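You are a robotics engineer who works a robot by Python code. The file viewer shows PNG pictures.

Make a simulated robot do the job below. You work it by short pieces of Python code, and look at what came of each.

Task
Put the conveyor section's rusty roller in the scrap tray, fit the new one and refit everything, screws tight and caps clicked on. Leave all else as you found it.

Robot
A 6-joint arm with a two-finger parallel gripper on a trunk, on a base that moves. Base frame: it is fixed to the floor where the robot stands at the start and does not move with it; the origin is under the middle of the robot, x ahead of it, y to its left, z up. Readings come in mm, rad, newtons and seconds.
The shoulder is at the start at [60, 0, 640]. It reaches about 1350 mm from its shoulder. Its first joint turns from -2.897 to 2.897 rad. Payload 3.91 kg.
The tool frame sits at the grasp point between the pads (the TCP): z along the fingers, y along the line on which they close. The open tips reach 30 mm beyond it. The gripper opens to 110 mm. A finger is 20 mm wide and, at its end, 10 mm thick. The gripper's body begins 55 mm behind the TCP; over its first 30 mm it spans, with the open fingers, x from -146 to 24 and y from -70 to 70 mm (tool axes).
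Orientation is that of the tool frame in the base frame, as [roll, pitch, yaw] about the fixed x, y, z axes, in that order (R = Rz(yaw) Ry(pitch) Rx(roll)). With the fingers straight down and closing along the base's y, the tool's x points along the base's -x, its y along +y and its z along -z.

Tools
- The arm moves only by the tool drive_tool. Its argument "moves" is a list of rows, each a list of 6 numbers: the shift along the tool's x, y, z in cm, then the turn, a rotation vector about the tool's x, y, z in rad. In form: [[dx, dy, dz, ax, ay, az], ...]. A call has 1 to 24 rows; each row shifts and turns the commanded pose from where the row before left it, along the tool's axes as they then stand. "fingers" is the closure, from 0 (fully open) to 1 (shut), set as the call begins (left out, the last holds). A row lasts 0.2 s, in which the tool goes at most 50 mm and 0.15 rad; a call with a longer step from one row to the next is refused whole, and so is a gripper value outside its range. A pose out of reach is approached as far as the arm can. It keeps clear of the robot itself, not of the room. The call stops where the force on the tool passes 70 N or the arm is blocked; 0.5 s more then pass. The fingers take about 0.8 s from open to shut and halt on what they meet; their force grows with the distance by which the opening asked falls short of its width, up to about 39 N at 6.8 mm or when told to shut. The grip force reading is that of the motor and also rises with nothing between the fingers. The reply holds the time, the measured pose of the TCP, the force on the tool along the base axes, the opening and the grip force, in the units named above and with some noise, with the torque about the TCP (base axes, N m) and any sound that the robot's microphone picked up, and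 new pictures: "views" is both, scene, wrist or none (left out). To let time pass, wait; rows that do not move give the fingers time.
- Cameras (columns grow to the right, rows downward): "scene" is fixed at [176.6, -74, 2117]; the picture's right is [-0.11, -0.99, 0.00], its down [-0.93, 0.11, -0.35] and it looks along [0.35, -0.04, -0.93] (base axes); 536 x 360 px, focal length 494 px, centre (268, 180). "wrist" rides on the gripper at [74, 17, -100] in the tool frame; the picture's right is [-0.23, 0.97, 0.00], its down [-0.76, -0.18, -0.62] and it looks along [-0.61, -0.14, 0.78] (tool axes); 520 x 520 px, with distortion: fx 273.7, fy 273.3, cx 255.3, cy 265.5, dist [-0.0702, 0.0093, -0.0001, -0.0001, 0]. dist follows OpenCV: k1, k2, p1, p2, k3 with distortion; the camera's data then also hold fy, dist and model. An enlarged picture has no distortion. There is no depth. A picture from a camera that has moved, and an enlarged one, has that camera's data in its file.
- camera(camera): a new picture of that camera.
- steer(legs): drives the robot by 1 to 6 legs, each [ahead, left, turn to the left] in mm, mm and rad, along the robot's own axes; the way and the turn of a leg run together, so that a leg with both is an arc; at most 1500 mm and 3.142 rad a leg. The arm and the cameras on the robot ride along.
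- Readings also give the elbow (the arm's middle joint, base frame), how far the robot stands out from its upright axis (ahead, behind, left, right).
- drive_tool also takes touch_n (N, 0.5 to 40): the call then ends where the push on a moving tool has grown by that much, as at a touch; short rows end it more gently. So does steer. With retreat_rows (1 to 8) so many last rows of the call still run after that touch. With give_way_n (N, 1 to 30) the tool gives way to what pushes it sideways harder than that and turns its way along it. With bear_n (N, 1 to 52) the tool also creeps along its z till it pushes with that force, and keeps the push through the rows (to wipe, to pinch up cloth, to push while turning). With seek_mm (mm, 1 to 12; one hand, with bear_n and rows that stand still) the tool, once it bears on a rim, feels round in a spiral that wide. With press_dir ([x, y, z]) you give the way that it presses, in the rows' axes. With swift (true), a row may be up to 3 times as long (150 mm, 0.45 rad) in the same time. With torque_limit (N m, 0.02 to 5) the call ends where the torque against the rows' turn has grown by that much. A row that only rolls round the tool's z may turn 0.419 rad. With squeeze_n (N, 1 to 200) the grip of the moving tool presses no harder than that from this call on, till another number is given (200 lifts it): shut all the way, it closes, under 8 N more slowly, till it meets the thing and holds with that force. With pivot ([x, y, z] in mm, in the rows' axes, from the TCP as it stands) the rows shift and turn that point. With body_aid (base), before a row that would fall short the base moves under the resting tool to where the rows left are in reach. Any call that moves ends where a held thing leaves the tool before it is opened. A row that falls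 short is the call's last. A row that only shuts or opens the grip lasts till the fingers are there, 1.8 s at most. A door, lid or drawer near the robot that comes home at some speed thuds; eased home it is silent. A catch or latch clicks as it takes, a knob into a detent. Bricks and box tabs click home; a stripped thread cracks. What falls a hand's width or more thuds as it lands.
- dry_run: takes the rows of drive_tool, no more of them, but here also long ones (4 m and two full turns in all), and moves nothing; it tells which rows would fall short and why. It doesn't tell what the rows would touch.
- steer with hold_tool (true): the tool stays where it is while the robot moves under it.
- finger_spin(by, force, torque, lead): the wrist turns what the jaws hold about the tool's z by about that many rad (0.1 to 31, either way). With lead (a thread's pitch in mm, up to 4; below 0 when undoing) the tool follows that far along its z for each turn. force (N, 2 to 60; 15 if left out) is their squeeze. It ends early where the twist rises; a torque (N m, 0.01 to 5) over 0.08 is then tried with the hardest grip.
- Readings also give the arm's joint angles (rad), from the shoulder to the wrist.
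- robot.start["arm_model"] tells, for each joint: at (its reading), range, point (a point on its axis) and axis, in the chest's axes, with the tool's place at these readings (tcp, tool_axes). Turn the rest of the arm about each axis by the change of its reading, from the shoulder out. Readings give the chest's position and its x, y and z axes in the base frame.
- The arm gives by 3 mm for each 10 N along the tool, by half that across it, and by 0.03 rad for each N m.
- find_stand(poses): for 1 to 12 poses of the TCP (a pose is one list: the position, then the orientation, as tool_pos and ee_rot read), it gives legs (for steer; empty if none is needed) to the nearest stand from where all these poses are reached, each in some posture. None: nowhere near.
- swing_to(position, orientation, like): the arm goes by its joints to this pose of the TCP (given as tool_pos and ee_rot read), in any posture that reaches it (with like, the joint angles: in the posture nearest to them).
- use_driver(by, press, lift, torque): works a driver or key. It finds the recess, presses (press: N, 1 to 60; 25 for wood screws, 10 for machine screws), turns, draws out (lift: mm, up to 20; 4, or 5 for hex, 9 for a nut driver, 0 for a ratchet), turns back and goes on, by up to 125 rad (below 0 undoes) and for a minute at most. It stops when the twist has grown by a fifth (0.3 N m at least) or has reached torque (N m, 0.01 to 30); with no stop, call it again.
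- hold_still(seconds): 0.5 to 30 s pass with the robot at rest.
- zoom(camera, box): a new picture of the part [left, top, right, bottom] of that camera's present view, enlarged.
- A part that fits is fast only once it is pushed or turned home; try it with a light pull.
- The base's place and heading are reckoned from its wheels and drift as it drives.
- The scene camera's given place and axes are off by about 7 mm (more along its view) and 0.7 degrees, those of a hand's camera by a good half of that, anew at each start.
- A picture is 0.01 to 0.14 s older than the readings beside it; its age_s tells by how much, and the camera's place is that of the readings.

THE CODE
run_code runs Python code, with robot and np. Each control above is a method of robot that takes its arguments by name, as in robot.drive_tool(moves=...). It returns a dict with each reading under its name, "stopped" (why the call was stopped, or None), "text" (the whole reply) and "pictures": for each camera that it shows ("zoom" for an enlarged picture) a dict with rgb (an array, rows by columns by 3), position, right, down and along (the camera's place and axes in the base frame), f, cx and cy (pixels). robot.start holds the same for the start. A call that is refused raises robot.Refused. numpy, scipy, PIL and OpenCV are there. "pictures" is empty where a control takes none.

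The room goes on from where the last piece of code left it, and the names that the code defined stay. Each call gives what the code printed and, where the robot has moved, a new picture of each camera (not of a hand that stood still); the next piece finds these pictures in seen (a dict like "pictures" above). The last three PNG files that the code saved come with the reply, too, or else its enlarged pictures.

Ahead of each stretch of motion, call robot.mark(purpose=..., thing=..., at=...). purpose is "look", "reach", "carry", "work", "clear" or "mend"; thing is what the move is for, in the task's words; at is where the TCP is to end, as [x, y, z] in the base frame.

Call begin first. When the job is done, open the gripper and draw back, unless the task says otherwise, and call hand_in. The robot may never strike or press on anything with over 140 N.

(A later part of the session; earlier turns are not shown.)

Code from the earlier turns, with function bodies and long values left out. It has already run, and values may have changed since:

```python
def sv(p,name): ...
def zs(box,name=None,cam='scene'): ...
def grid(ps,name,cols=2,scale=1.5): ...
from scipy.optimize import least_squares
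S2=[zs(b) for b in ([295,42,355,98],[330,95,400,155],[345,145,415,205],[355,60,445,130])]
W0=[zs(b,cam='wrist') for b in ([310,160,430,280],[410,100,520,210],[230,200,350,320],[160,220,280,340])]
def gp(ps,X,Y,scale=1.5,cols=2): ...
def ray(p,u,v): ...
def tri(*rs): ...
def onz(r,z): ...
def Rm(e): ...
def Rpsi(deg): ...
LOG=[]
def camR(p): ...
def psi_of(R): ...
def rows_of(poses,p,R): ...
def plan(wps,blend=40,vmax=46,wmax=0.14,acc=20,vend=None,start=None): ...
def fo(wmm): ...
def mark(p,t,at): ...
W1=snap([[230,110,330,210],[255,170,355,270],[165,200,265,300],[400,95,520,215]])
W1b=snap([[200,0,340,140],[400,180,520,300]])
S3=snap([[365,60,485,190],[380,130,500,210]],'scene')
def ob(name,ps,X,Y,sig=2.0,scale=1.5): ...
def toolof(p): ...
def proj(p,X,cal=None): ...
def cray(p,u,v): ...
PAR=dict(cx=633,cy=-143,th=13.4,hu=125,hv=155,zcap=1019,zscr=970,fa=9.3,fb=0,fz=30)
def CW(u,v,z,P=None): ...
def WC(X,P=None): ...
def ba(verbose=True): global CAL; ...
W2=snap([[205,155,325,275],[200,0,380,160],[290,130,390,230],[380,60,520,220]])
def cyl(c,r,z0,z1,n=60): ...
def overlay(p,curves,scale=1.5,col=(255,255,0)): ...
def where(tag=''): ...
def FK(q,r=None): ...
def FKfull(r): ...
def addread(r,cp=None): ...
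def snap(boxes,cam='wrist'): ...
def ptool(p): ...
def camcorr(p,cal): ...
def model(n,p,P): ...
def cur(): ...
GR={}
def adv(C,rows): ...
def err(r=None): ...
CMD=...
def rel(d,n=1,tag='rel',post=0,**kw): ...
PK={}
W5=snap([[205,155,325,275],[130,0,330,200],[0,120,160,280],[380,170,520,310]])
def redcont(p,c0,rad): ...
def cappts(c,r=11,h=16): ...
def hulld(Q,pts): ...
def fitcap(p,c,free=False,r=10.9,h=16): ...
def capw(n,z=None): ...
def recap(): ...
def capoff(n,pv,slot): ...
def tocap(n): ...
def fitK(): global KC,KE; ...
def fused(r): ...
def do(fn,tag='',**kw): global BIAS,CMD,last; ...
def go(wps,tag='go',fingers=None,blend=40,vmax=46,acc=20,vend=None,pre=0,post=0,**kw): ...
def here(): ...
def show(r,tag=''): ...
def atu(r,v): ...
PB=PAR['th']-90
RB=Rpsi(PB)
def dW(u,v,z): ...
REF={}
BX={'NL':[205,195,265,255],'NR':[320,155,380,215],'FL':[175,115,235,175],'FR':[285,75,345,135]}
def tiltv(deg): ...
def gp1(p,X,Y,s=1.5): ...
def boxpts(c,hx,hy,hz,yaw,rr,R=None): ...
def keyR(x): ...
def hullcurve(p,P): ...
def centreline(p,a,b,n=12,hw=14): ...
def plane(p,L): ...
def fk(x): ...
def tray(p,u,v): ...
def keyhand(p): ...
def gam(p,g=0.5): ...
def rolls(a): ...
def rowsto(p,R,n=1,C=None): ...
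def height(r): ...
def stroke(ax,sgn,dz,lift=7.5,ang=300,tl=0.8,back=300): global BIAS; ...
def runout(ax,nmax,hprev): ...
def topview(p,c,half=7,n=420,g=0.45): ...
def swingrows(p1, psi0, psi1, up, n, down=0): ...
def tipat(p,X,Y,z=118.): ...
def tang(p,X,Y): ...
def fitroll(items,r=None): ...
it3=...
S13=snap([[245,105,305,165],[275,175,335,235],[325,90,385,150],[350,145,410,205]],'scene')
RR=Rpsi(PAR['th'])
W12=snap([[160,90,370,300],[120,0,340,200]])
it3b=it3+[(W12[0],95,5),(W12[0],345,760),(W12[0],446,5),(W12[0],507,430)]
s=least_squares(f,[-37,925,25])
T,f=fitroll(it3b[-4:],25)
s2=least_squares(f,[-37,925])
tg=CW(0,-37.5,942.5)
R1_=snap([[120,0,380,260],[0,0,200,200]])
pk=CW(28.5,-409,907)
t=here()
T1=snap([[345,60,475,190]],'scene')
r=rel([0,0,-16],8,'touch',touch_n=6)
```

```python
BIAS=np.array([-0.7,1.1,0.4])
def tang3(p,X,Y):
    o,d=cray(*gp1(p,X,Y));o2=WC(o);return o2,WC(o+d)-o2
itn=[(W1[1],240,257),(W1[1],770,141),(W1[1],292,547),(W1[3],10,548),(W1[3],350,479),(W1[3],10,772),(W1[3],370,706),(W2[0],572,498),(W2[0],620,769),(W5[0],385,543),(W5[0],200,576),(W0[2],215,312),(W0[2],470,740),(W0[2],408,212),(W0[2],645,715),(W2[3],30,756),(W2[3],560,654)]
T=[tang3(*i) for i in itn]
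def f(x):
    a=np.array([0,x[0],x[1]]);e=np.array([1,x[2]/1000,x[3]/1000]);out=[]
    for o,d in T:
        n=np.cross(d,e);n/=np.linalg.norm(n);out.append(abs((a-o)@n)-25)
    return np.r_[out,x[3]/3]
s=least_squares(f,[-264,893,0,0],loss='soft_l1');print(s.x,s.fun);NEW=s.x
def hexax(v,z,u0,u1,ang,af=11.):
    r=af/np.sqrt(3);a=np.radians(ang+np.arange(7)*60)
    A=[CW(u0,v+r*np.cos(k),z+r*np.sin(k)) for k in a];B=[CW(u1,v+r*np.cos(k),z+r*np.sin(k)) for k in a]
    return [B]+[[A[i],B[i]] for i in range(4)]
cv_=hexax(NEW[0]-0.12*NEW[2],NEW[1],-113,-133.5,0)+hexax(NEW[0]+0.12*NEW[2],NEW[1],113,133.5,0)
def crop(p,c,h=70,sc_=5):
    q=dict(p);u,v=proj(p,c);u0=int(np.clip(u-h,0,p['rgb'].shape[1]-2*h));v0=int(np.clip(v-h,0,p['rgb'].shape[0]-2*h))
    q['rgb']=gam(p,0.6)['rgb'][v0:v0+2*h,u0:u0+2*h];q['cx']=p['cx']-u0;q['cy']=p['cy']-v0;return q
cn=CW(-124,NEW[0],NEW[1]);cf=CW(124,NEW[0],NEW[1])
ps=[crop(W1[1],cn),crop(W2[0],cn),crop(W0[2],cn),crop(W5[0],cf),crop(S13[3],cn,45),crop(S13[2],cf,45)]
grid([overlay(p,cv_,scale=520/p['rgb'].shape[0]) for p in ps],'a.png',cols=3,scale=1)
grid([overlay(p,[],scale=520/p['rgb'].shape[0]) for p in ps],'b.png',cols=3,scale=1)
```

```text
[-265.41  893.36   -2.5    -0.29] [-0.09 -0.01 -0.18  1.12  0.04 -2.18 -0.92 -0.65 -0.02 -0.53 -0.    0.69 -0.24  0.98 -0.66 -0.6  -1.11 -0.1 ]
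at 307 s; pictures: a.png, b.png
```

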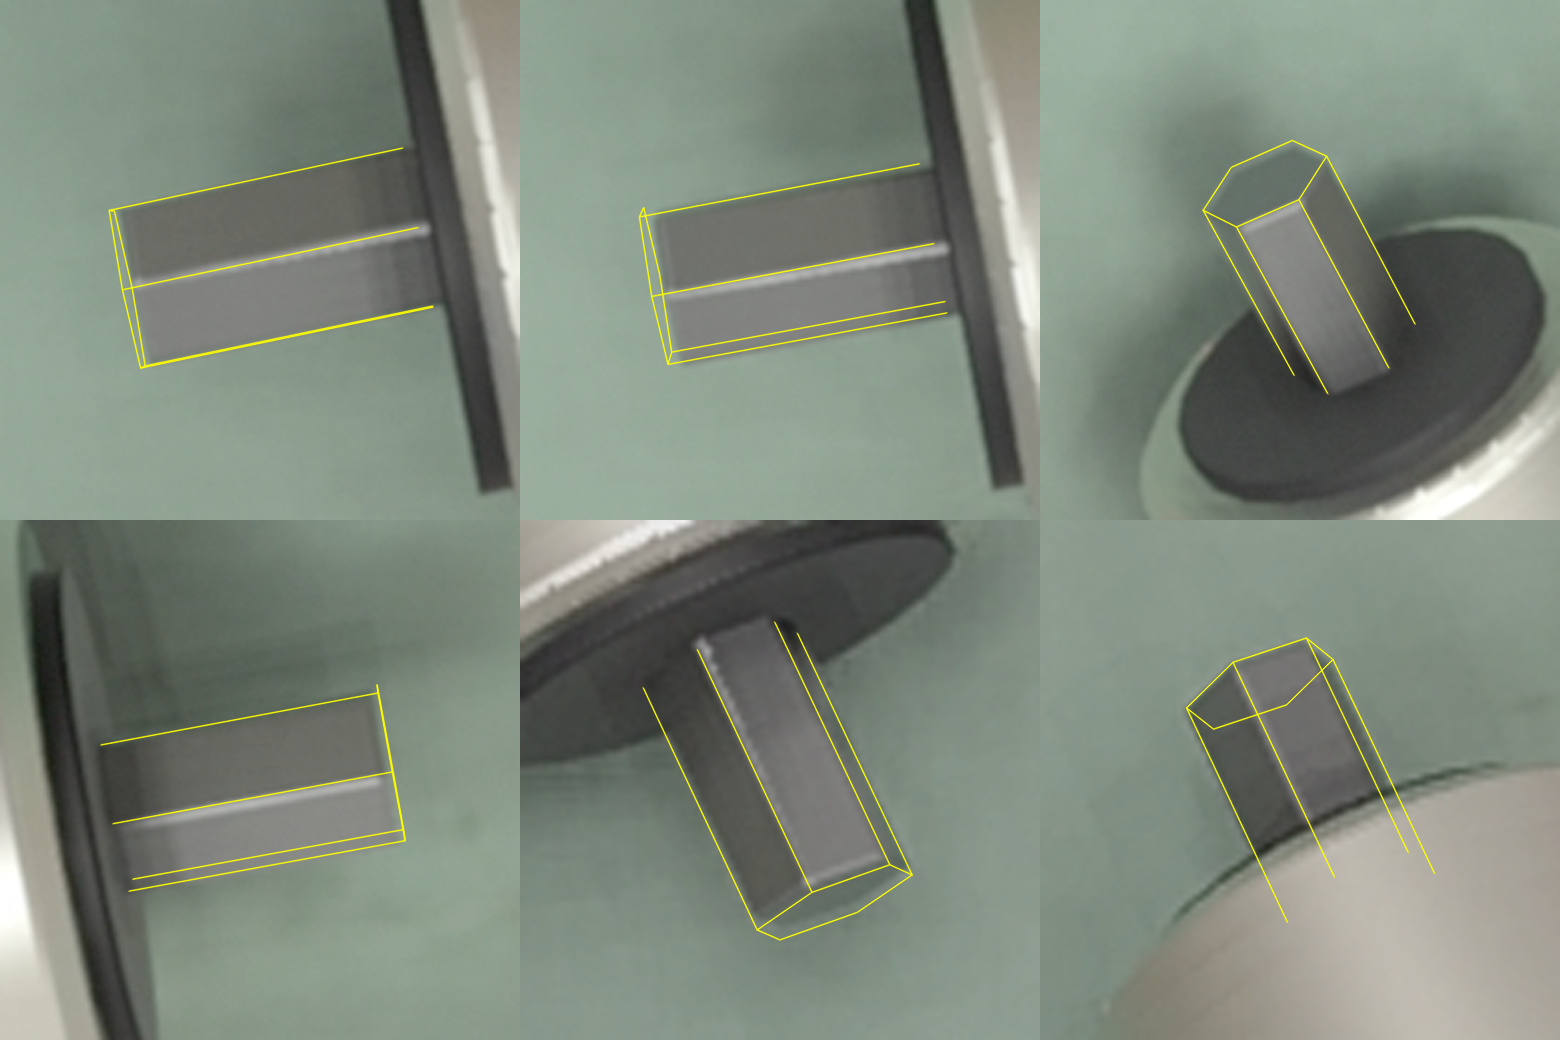

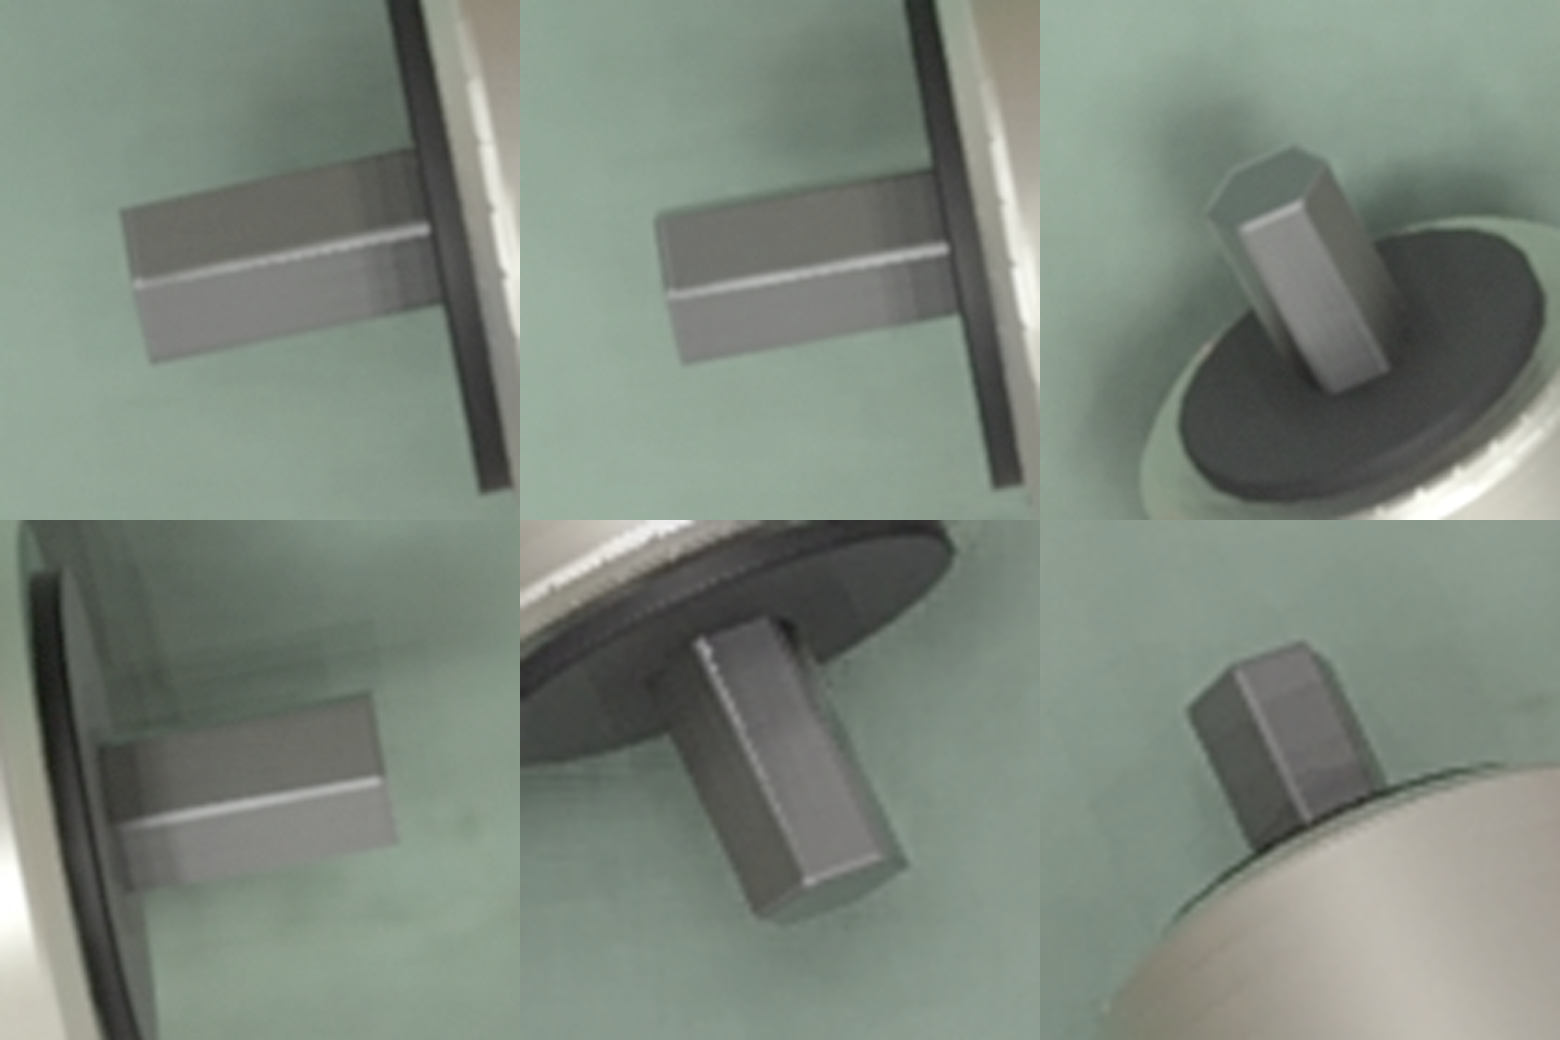

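```python
mark('clear','rusty roller',here()+[0,0,70])
do(robot.drive_tool,'open',moves=[[0]*6],fingers=fo(66));BIAS=np.array([-0.7,1.1,0.4])
tg=CW(0.1,-265.2,910.8);mark('reach','new roller',tg);t=here()
go([t+[0,0,75],(tg+[0,0,70],RR),tg],blend=[25,25],vend=9)
N0=snap([[120,0,380,260]])
r=do(robot.drive_tool,'grip',moves=[[0]*6],fingers=1.0);GR['new']=LOG[-1][2];assert 46<r['gripper_width']<52
N1=snap([[120,0,380,260]]);grid(N0+N1+snap([[345,60,475,190]],'scene'),'a.png')
```

```text
open t 308.5 xyz [ 747.2 -520.   905.3] uv [  27.7 -408.8] psi 13.81 tilt_uv [5. 5.] Fuvz [-0.3 -0.1 -2.1] Tuvz [ 0.01 -0.01  0.  ] w 66.2 0.0 stop None []
    err [-1.5  1.1  4.7] [ 6.4 -3.5  1.5] bias [-1.   1.1  1.9]
go t 311.0 xyz [ 686.2 -386.3  911.2] uv [   0.1 -264.4] psi 13.81 tilt_uv [ 2. -2.] Fuvz [-0.2 -0.1  0.2] Tuvz [-0.03 -0.02  0.  ] w 66.2 0.1 stop None []
    err [-0.8  1.9  0.8] [-1.4 -2.3  1.4] bias [-0.8  1.4  0.6]
grip t 311.9 xyz [ 686.3 -386.2  911.7] uv [   0.3 -264.4] psi 13.79 tilt_uv [2. 0.] Fuvz [-0.2 -0.5 -0.1] Tuvz [ 0.06  0.52 -0.08] w 49.3 39.3 stop None []
    err [-0.7  1.9  1.3] [ 0.9 -2.2  1. ] bias [-0.7  1.6  0.8]
at 312 s; pictures: scene, wrist, a.png
```

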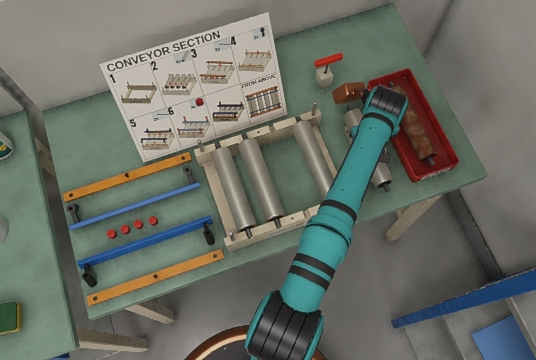

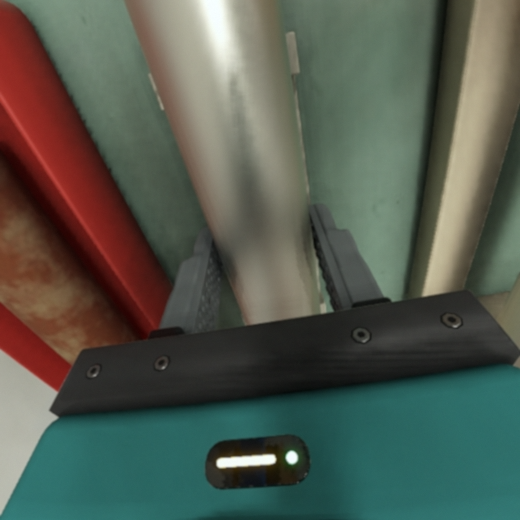

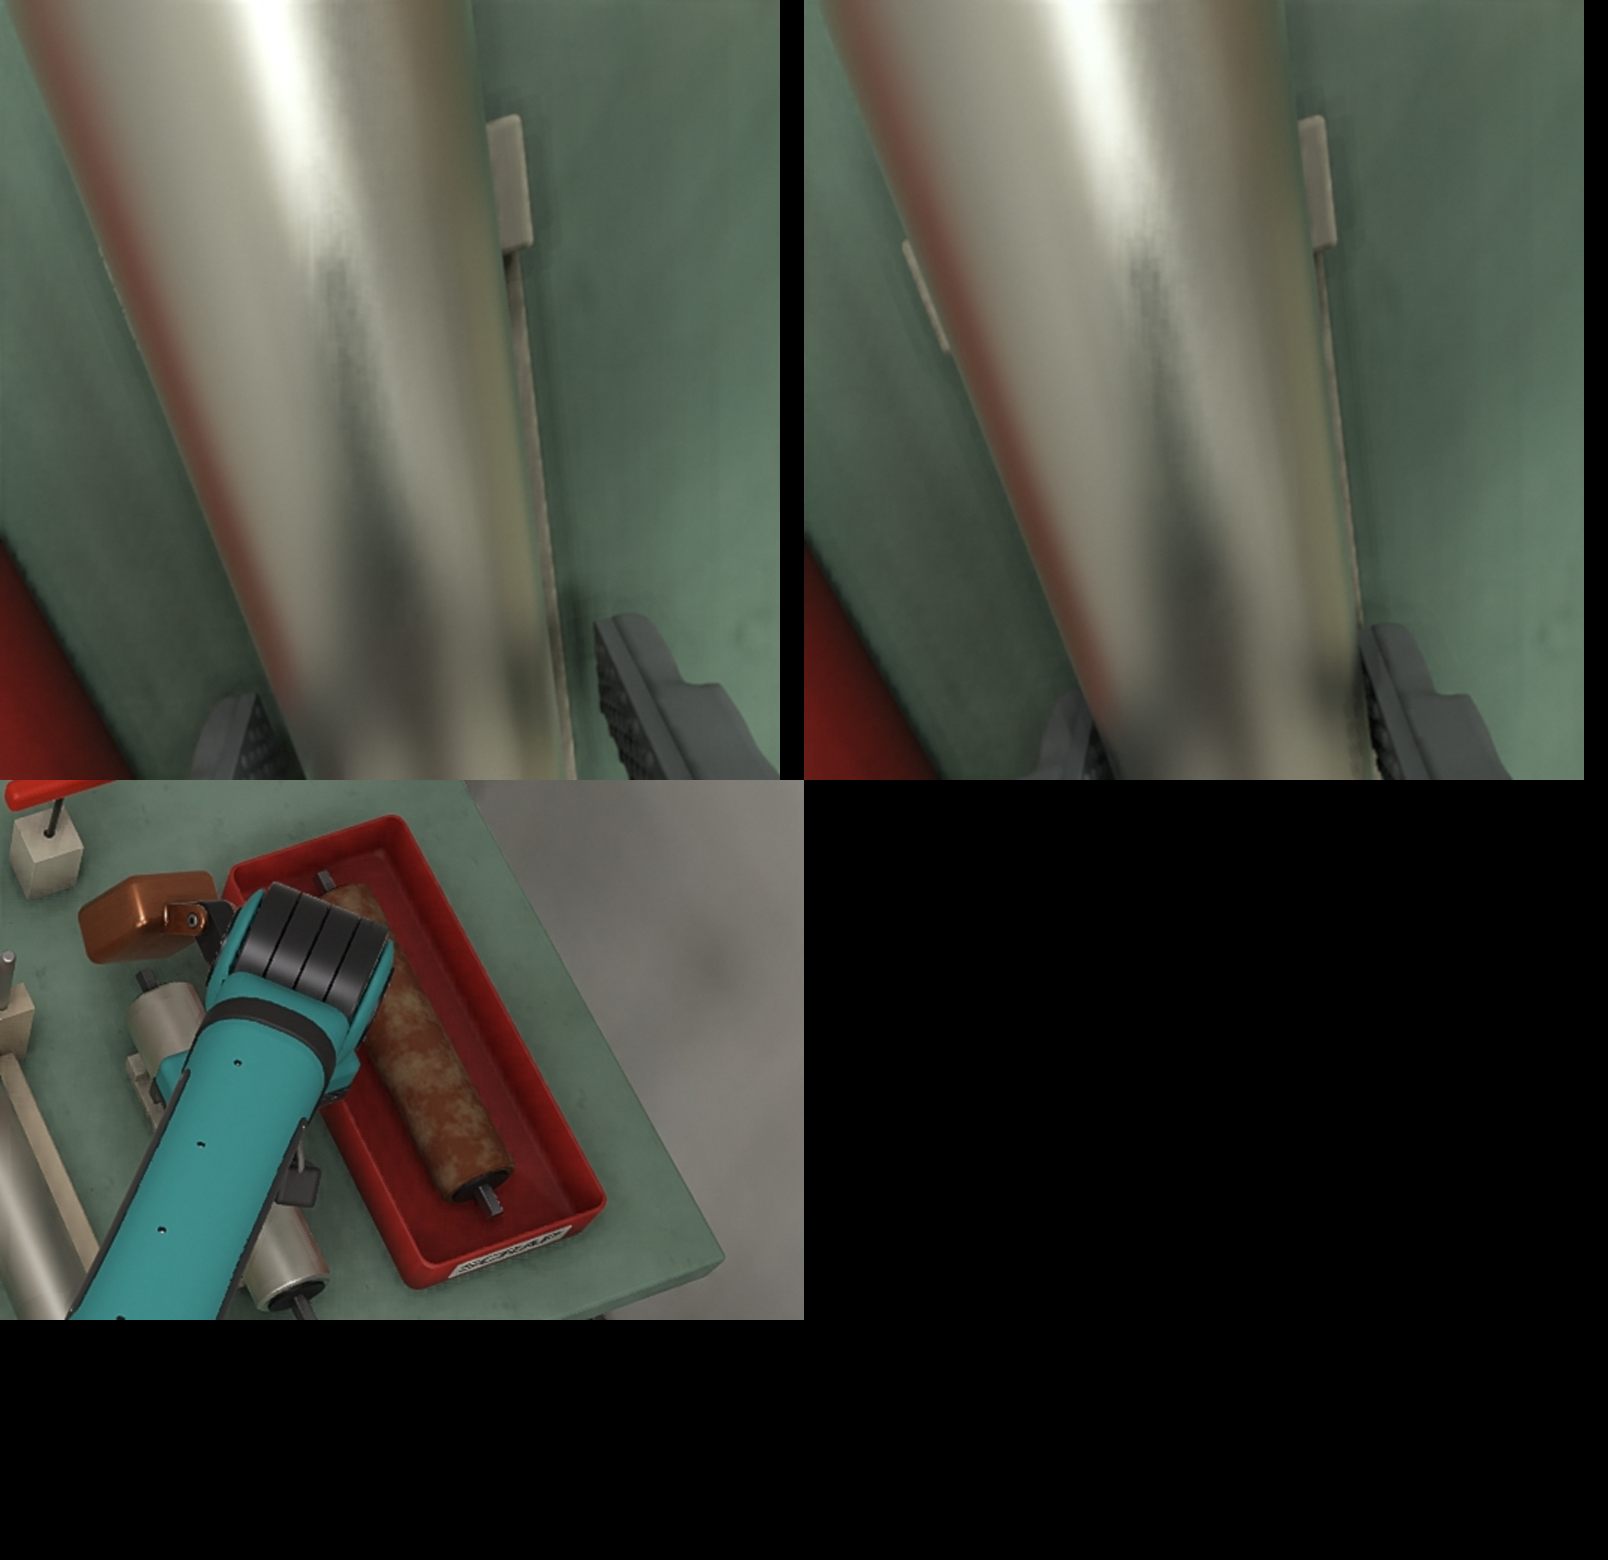

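```python
BIAS=np.array([-0.7,1.2,0.5])
tg=CW(0.1,-37.7,977);mark('carry','new roller',CW(0,-37.7,943));t=here()
go([t+[0,0,142],(tg+[0,0,76],RR),tg],blend=[45,45],vend=9,acc=16,vmax=42)
N2=snap([[245,105,305,165],[275,175,335,235]],'scene');N3=snap([[120,0,380,260]])
grid(N2+REF['roll'][1]+N3+REF['roll'][2],'a.png',scale=1.4)
```

```text
go t 315.2 xyz [ 632.2 -165.   976.7] uv [  0.2 -36.6] psi 13.78 tilt_uv [0. 1.] Fuvz [-0.6 -0.4 -6.3] Tuvz [-0.02  0.    0.  ] w 49.3 39.4 stop None []
    err [-0.8  2.3  0.2] [0.7 0.  1. ] bias [-0.7  1.2  0.5]
at 315 s; pictures: scene, wrist
```

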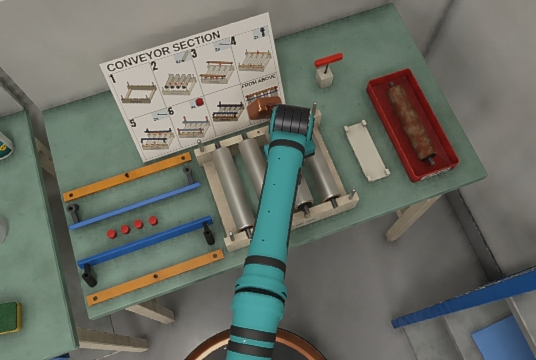

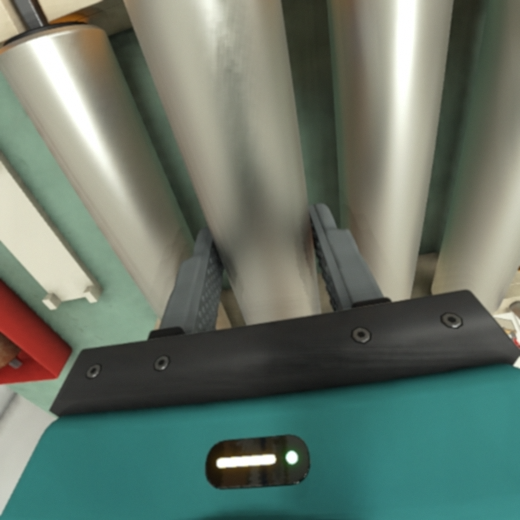

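```python
def ax_(v,z): return hexax(v,z,-113,-132.7,0)+hexax(v,z,113,132.7,0)
a=crop(REF['roll'][1][1],CW(-124,-37.8,945),55);b=crop(N2[1],CW(-124,-37.8,959),55);c=crop(S13[1],CW(-124,-37.8,925),55)
a2=crop(REF['roll'][1][0],CW(124,-37.8,945),55);b2=crop(N2[0],CW(124,-37.8,959),55);c2=crop(S13[0],CW(124,-37.8,925),55)
grid([overlay(p,ax_(-37.8,z),scale=4.7) for p,z in ((c,925.2),(a,945.4),(b,959.2),(c2,925.2),(a2,945.4),(b2,959.2))],'a.png',cols=3,scale=1)
```

```text
at 315 s; pictures: a.png
```

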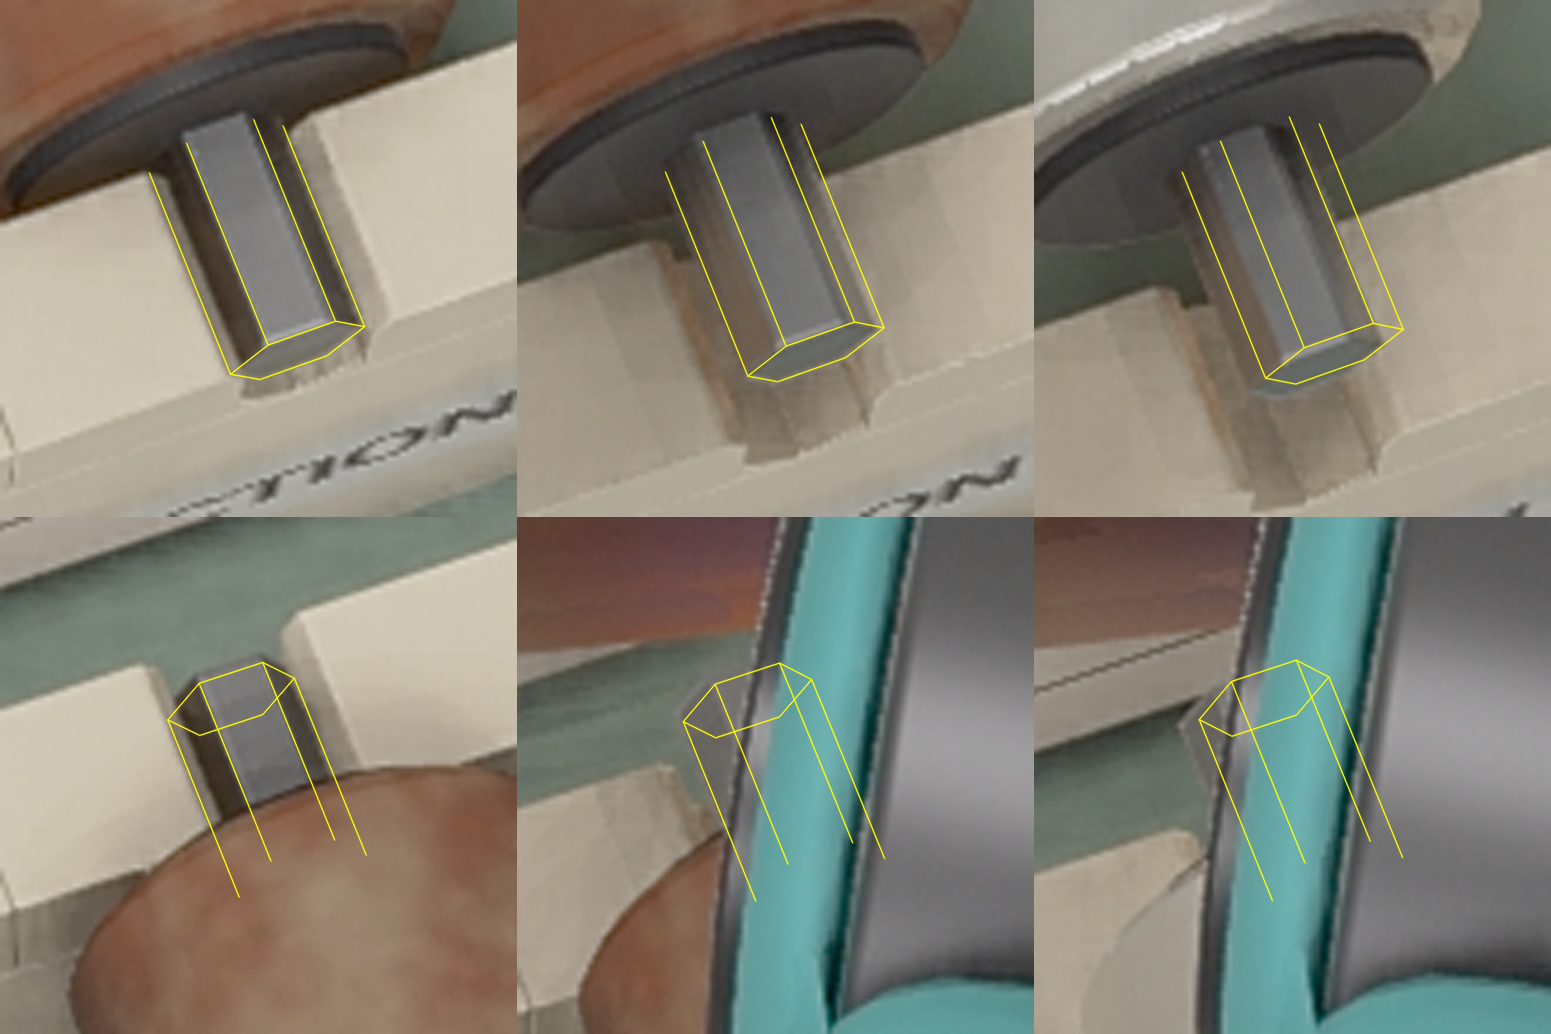

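```python
b0=BIAS.copy()
rows=rowsto(here()+dW(0.55,-1.6,-3.5),CMD[1])+[[0,0,0.4,0,0,0]]*6+[[0,0,0.2,0,0,0]]*7
r=do(robot.drive_tool,'lower',moves=rows,touch_n=8);BIAS=b0
N4=snap([[245,105,305,165],[275,175,335,235]],'scene')
b=crop(N4[1],CW(-124,-37.8,925),55);b2=crop(N4[0],CW(124,-37.8,925),55)
grid([overlay(p,ax_(-37.8,925.2),scale=4.7) for p in (c,b,c2,b2)],'a.png',cols=2,scale=1)
```

```text
lower t 318.4 xyz [ 633.6 -166.3  944.5] uv [  1.2 -38.2] psi 13.89 tilt_uv [3. 1.] Fuvz [-0.4  0.5 -6.5] Tuvz [-0.02 -0.03  0.06] w 49.3 39.0 stop stopped in row 14: the force on the tool changed by as much as was asked []
    err [-0.4  2.4  0.5] [ 1.9 -2.1  2.8] bias [-0.7  1.2  0.5]
at 318 s; pictures: scene, wrist, a.png
```

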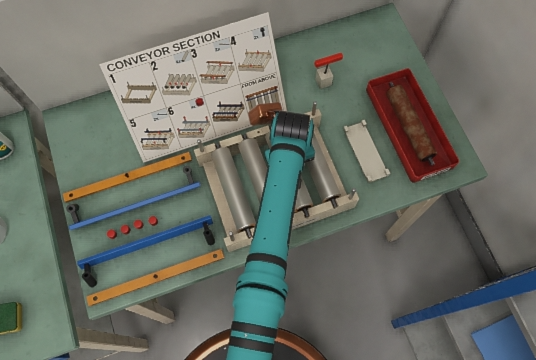

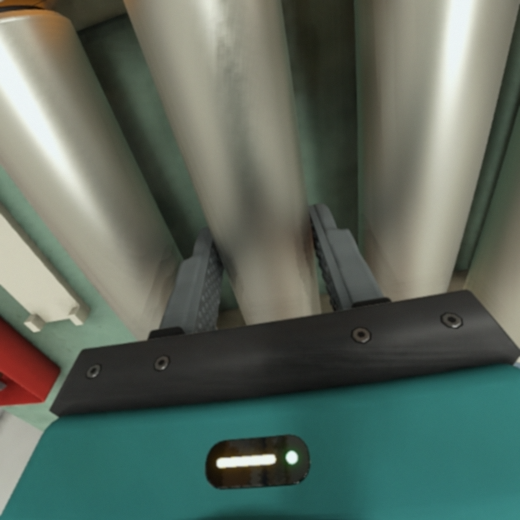

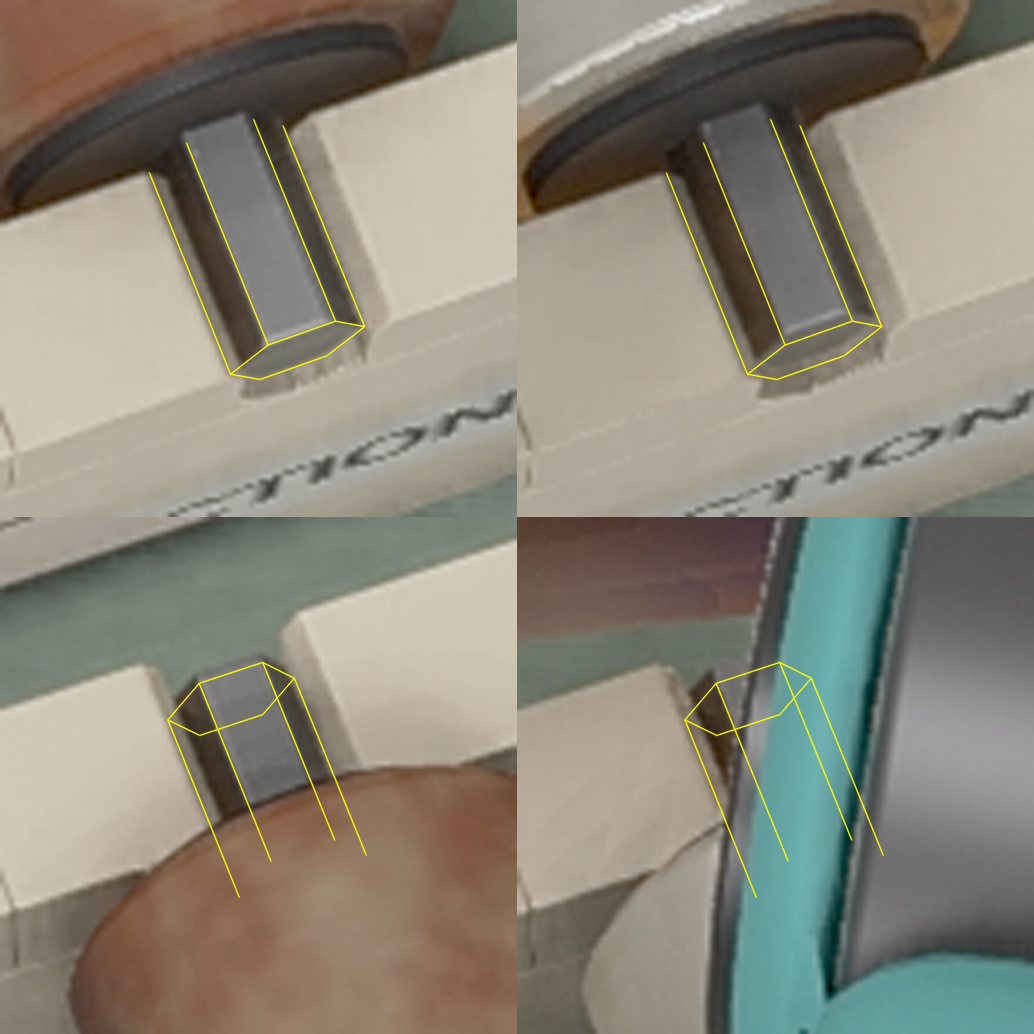

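```python
mark('work','new roller',here()-[0,0,2])
r=rel(dW(-0.4,0,-7),3,'press',post=2,touch_n=22);BIAS=b0
N5=snap([[245,105,305,165],[275,175,335,235]],'scene')
b=crop(N5[1],CW(-124,-37.8,925),55);b2=crop(N5[0],CW(124,-37.8,925),55)
grid([overlay(p,ax_(-37.8,925.2),scale=4.7) for p in (c,b,c2,b2)],'a.png',cols=2,scale=1)
```

```text
press t 319.5 xyz [ 633.1 -166.1  944.1] uv [  0.8 -37.9] psi 13.80 tilt_uv [4. 1.] Fuvz [ 0.5  0.9 10. ] Tuvz [ 0.04  0.   -0.17] w 49.3 39.0 stop None []
    err [-0.5  2.7  7.1] [ 1.7 -3.3  1.3] bias [-0.7  1.2  0.5]
at 320 s; pictures: scene, wrist, a.png
```

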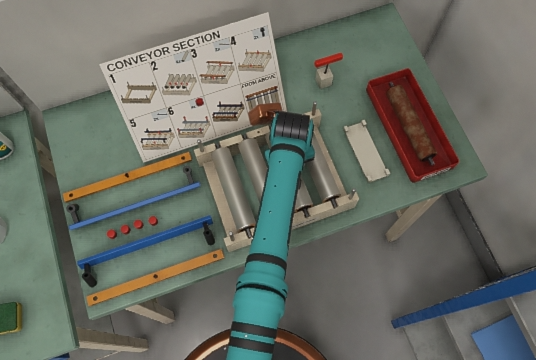

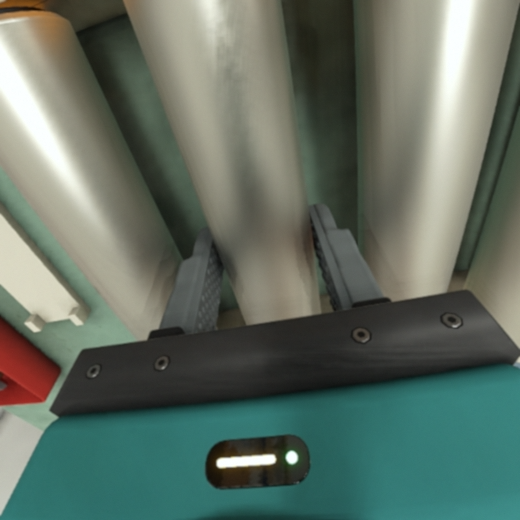

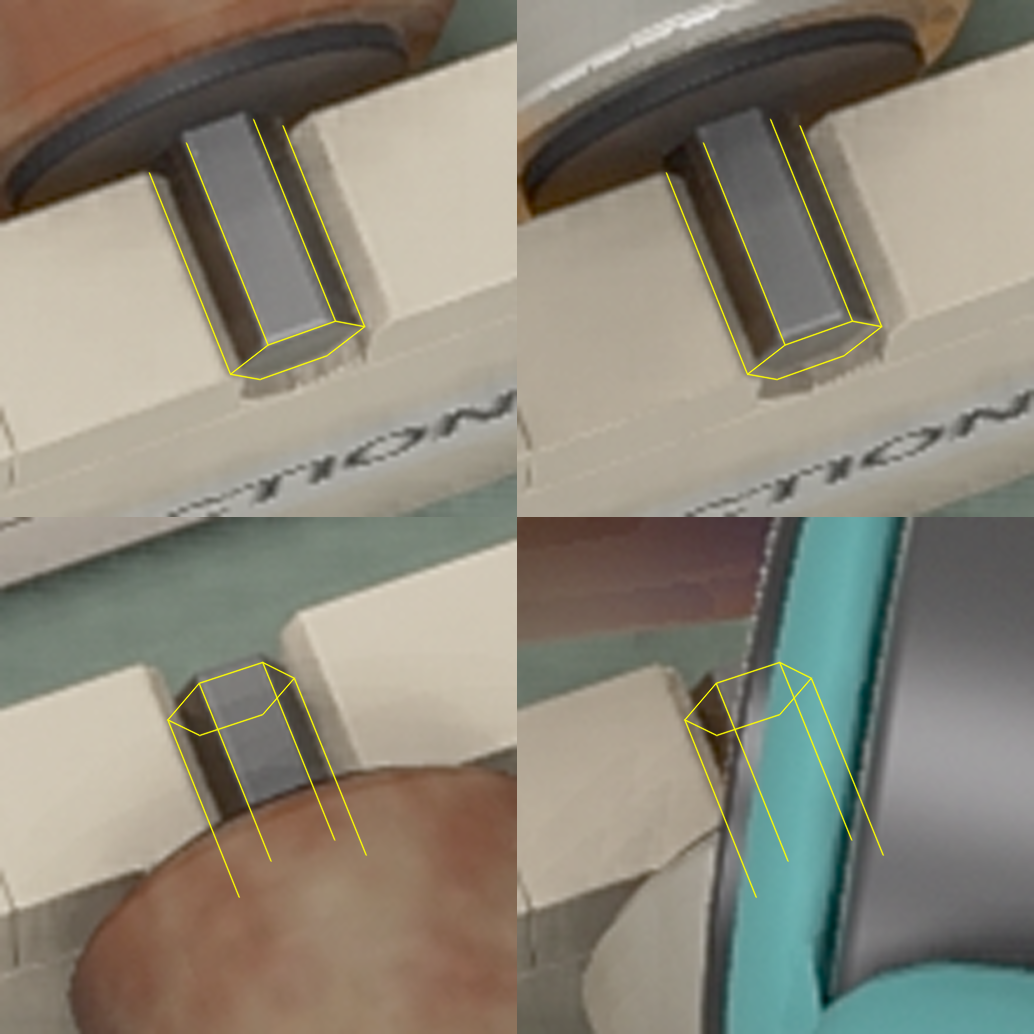

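```python
mark('clear','new roller',here()+[0,0,110])
do(robot.drive_tool,'open',moves=[[0,0,-0.3,0,0,0],[0,0,-0.2,0,0,0]],fingers=fo(61));BIAS=np.array([-0.9,1.3,0.])
tg=CW(-134.7,364.7,893.4);mark('reach','near keeper bar',tg);t=here()
go([(t+[0,0,55],RR)],vend=18,acc=14)  if False else None
rows=plan([(t+[0,0,110]-BIAS,RR),(CW(-115,320,1052)-BIAS,Rpsi(PB+10)),(tg+[0,0,85]-BIAS,RB),tg+[0,0,32]-BIAS],[45,60,30],46,0.14,20,14,CMD);print(len(rows))
do(robot.drive_tool,'go',moves=rows)
W13=snap([[190,130,350,290],[140,0,340,200]]);S14=snap([[245,105,305,165],[275,175,335,235]],'scene');grid(W13+S14,'a.png',scale=1.4)
```

```text
open t 320.7 xyz [ 633.3 -167.1  942.4] uv [  0.7 -39. ] psi 13.80 tilt_uv [3. 1.] Fuvz [0.2 0.7 1.1] Tuvz [ 0.01 -0.   -0.02] w 61.3 0.1 stop None []
    err [-0.3  1.7  0.4] [ 1.4 -2.6  1.4] bias [-0.6  1.4  0.5]
18
go t 325.4 xyz [405.9 194.2 924.9] uv [-134.4  366. ] psi -76.20 tilt_uv [ 4. -1.] Fuvz [-0.2  0.4  0.7] Tuvz [0.   0.02 0.03] w 61.3 0.0 stop None []
    err [-0.9  2.6 -0.5] [-0.5 -4.   1.3] bias [-0.9  1.8 -0.2]
at 325 s; pictures: scene, wrist, a.png
```

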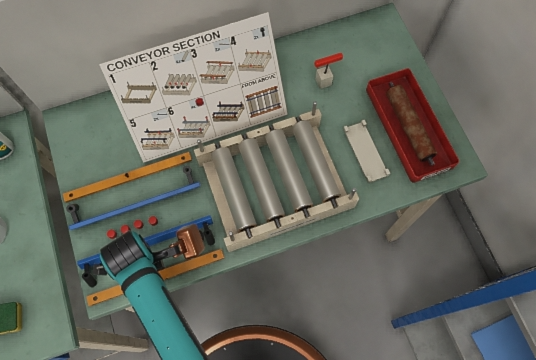

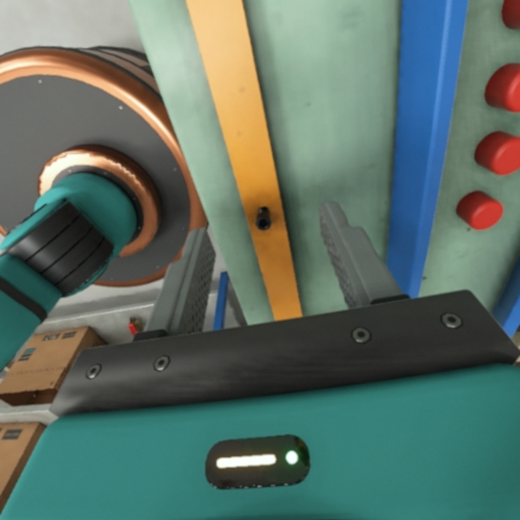

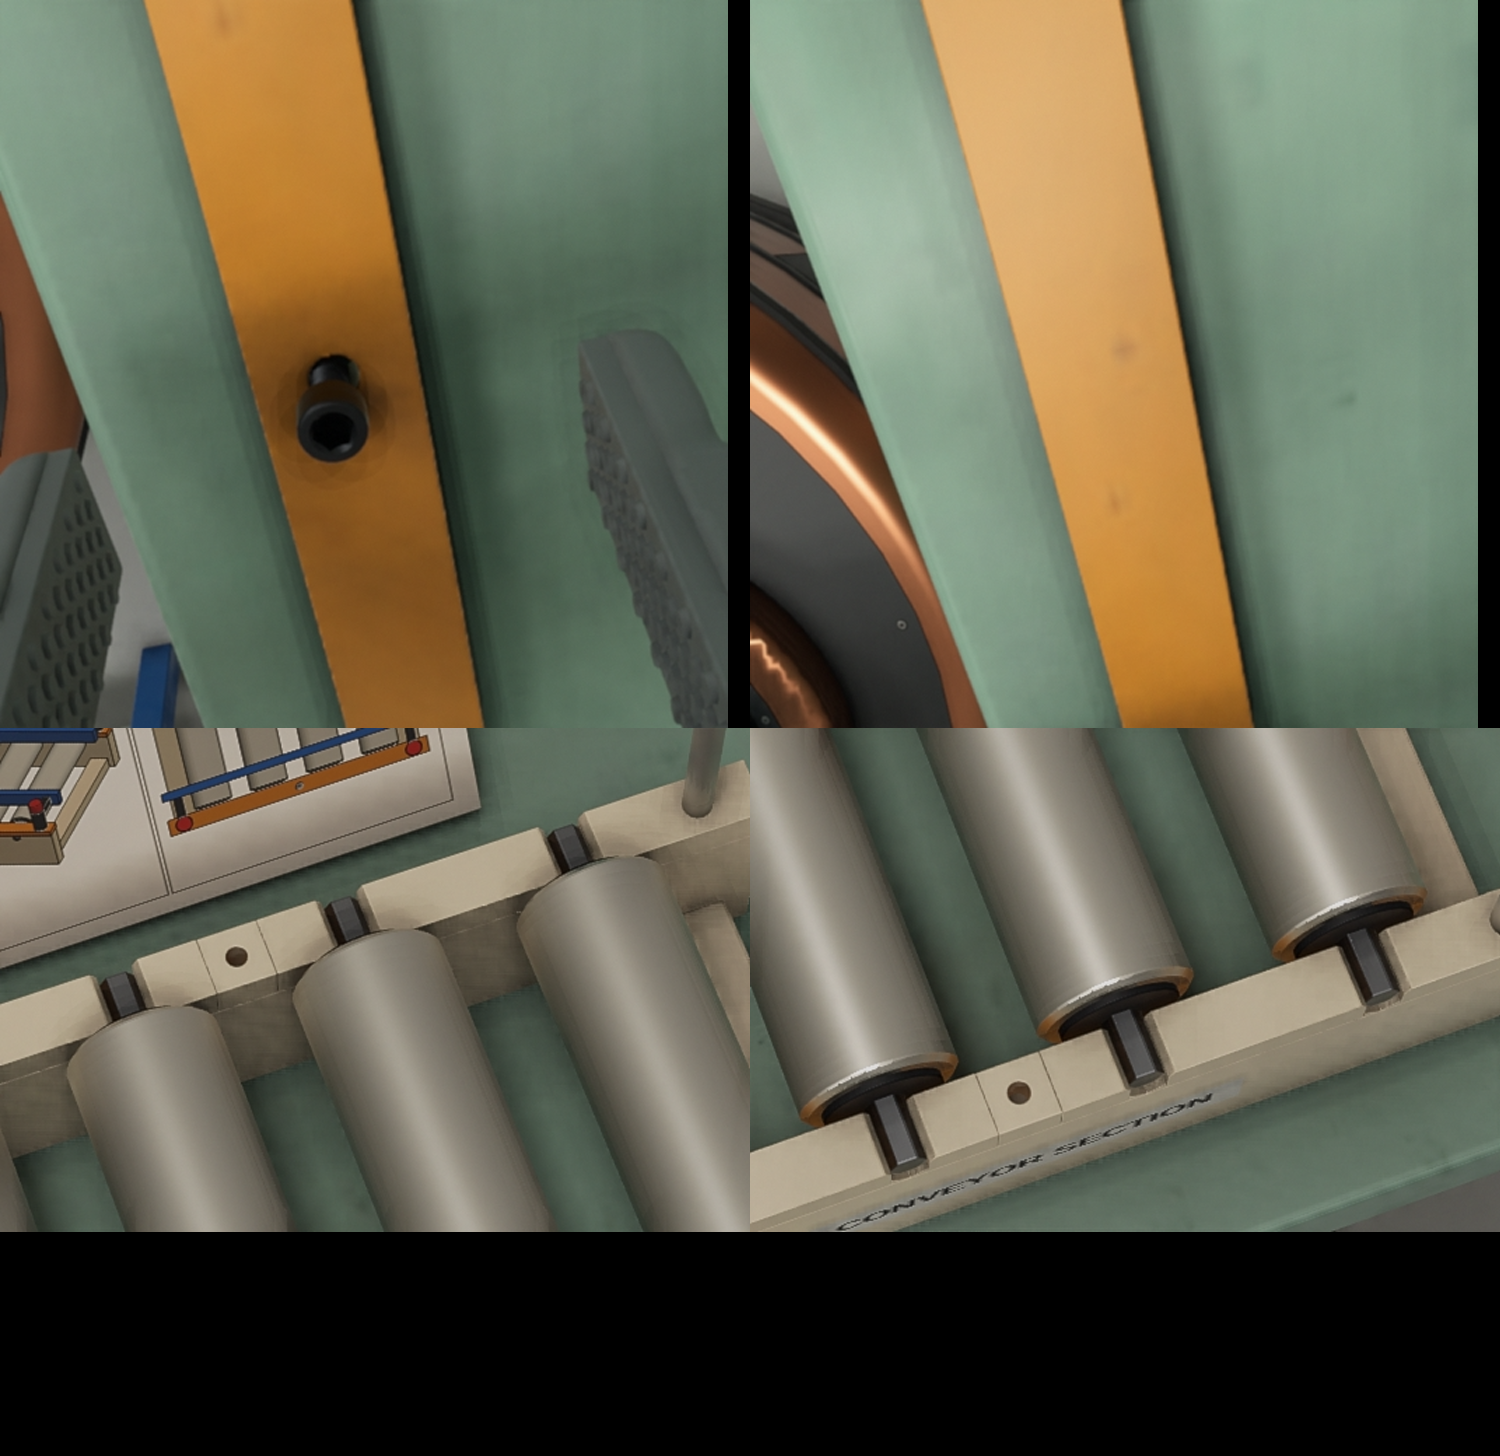

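```python
def cmdof(r): return r['cmd'][0]+BIAS
tg=cmdof(PK['kN']);print(WC(tg))
go([(tg,RB)],vend=7,acc=10,fingers=fo(35),touch_n=5)
r=do(robot.drive_tool,'grip',moves=[[0]*6],fingers=1.0);assert 21<r['gripper_width']<25
tg=cmdof(REF['kN'][0]);mark('carry','near keeper bar',CW(-125,0,966));t=here()
go([t+[0,0,172],(tg+[0,0,28],RB),tg],blend=[36,22],vend=9)
C1=snap([BX['NL'],BX['NR']],'scene');C1w=snap([[200,170,340,310]])
grid(C1+REF['kN'][1],'a.png');grid(C1w+REF['kN'][2],'b.png')
```

```text
[-134.19  364.85  893.69]
go t 327.1 xyz [406.1 193.  892.6] uv [-134.5  364.8] psi -76.15 tilt_uv [ 2. -1.] Fuvz [0.5 0.1 0.2] Tuvz [-0.01 -0.03 -0.01] w 35.2 0.0 stop None []
    err [-1.2  1.6 -1.3] [-0.7 -1.8  2.3] bias [-1.   1.7 -0.6]
grip t 327.6 xyz [406. 193. 893.] uv [-134.5  364.8] psi -76.15 tilt_uv [ 0. -1.] Fuvz [ 0.3 -0.1  0.3] Tuvz [-0.04  0.08  0.01] w 23.7 38.7 stop None []
    err [-1.2  1.7 -0.9] [-1.  -0.5  2.3] bias [-1.1  1.7 -0.7]
go t 331.7 xyz [ 502.  -159.  1035.4] uv [-124.9    0.1] psi -76.13 tilt_uv [ 1. -1.] Fuvz [-0.   0.3 -2.2] Tuvz [-0.01 -0.03 -0.04] w 23.4 39.3 stop None []
    err [-0.6  1.4 -0.7] [-0.3 -0.8  2.7] bias [-0.9  1.6 -0.7]
at 332 s; pictures: scene, wrist, a.png, b.png
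```

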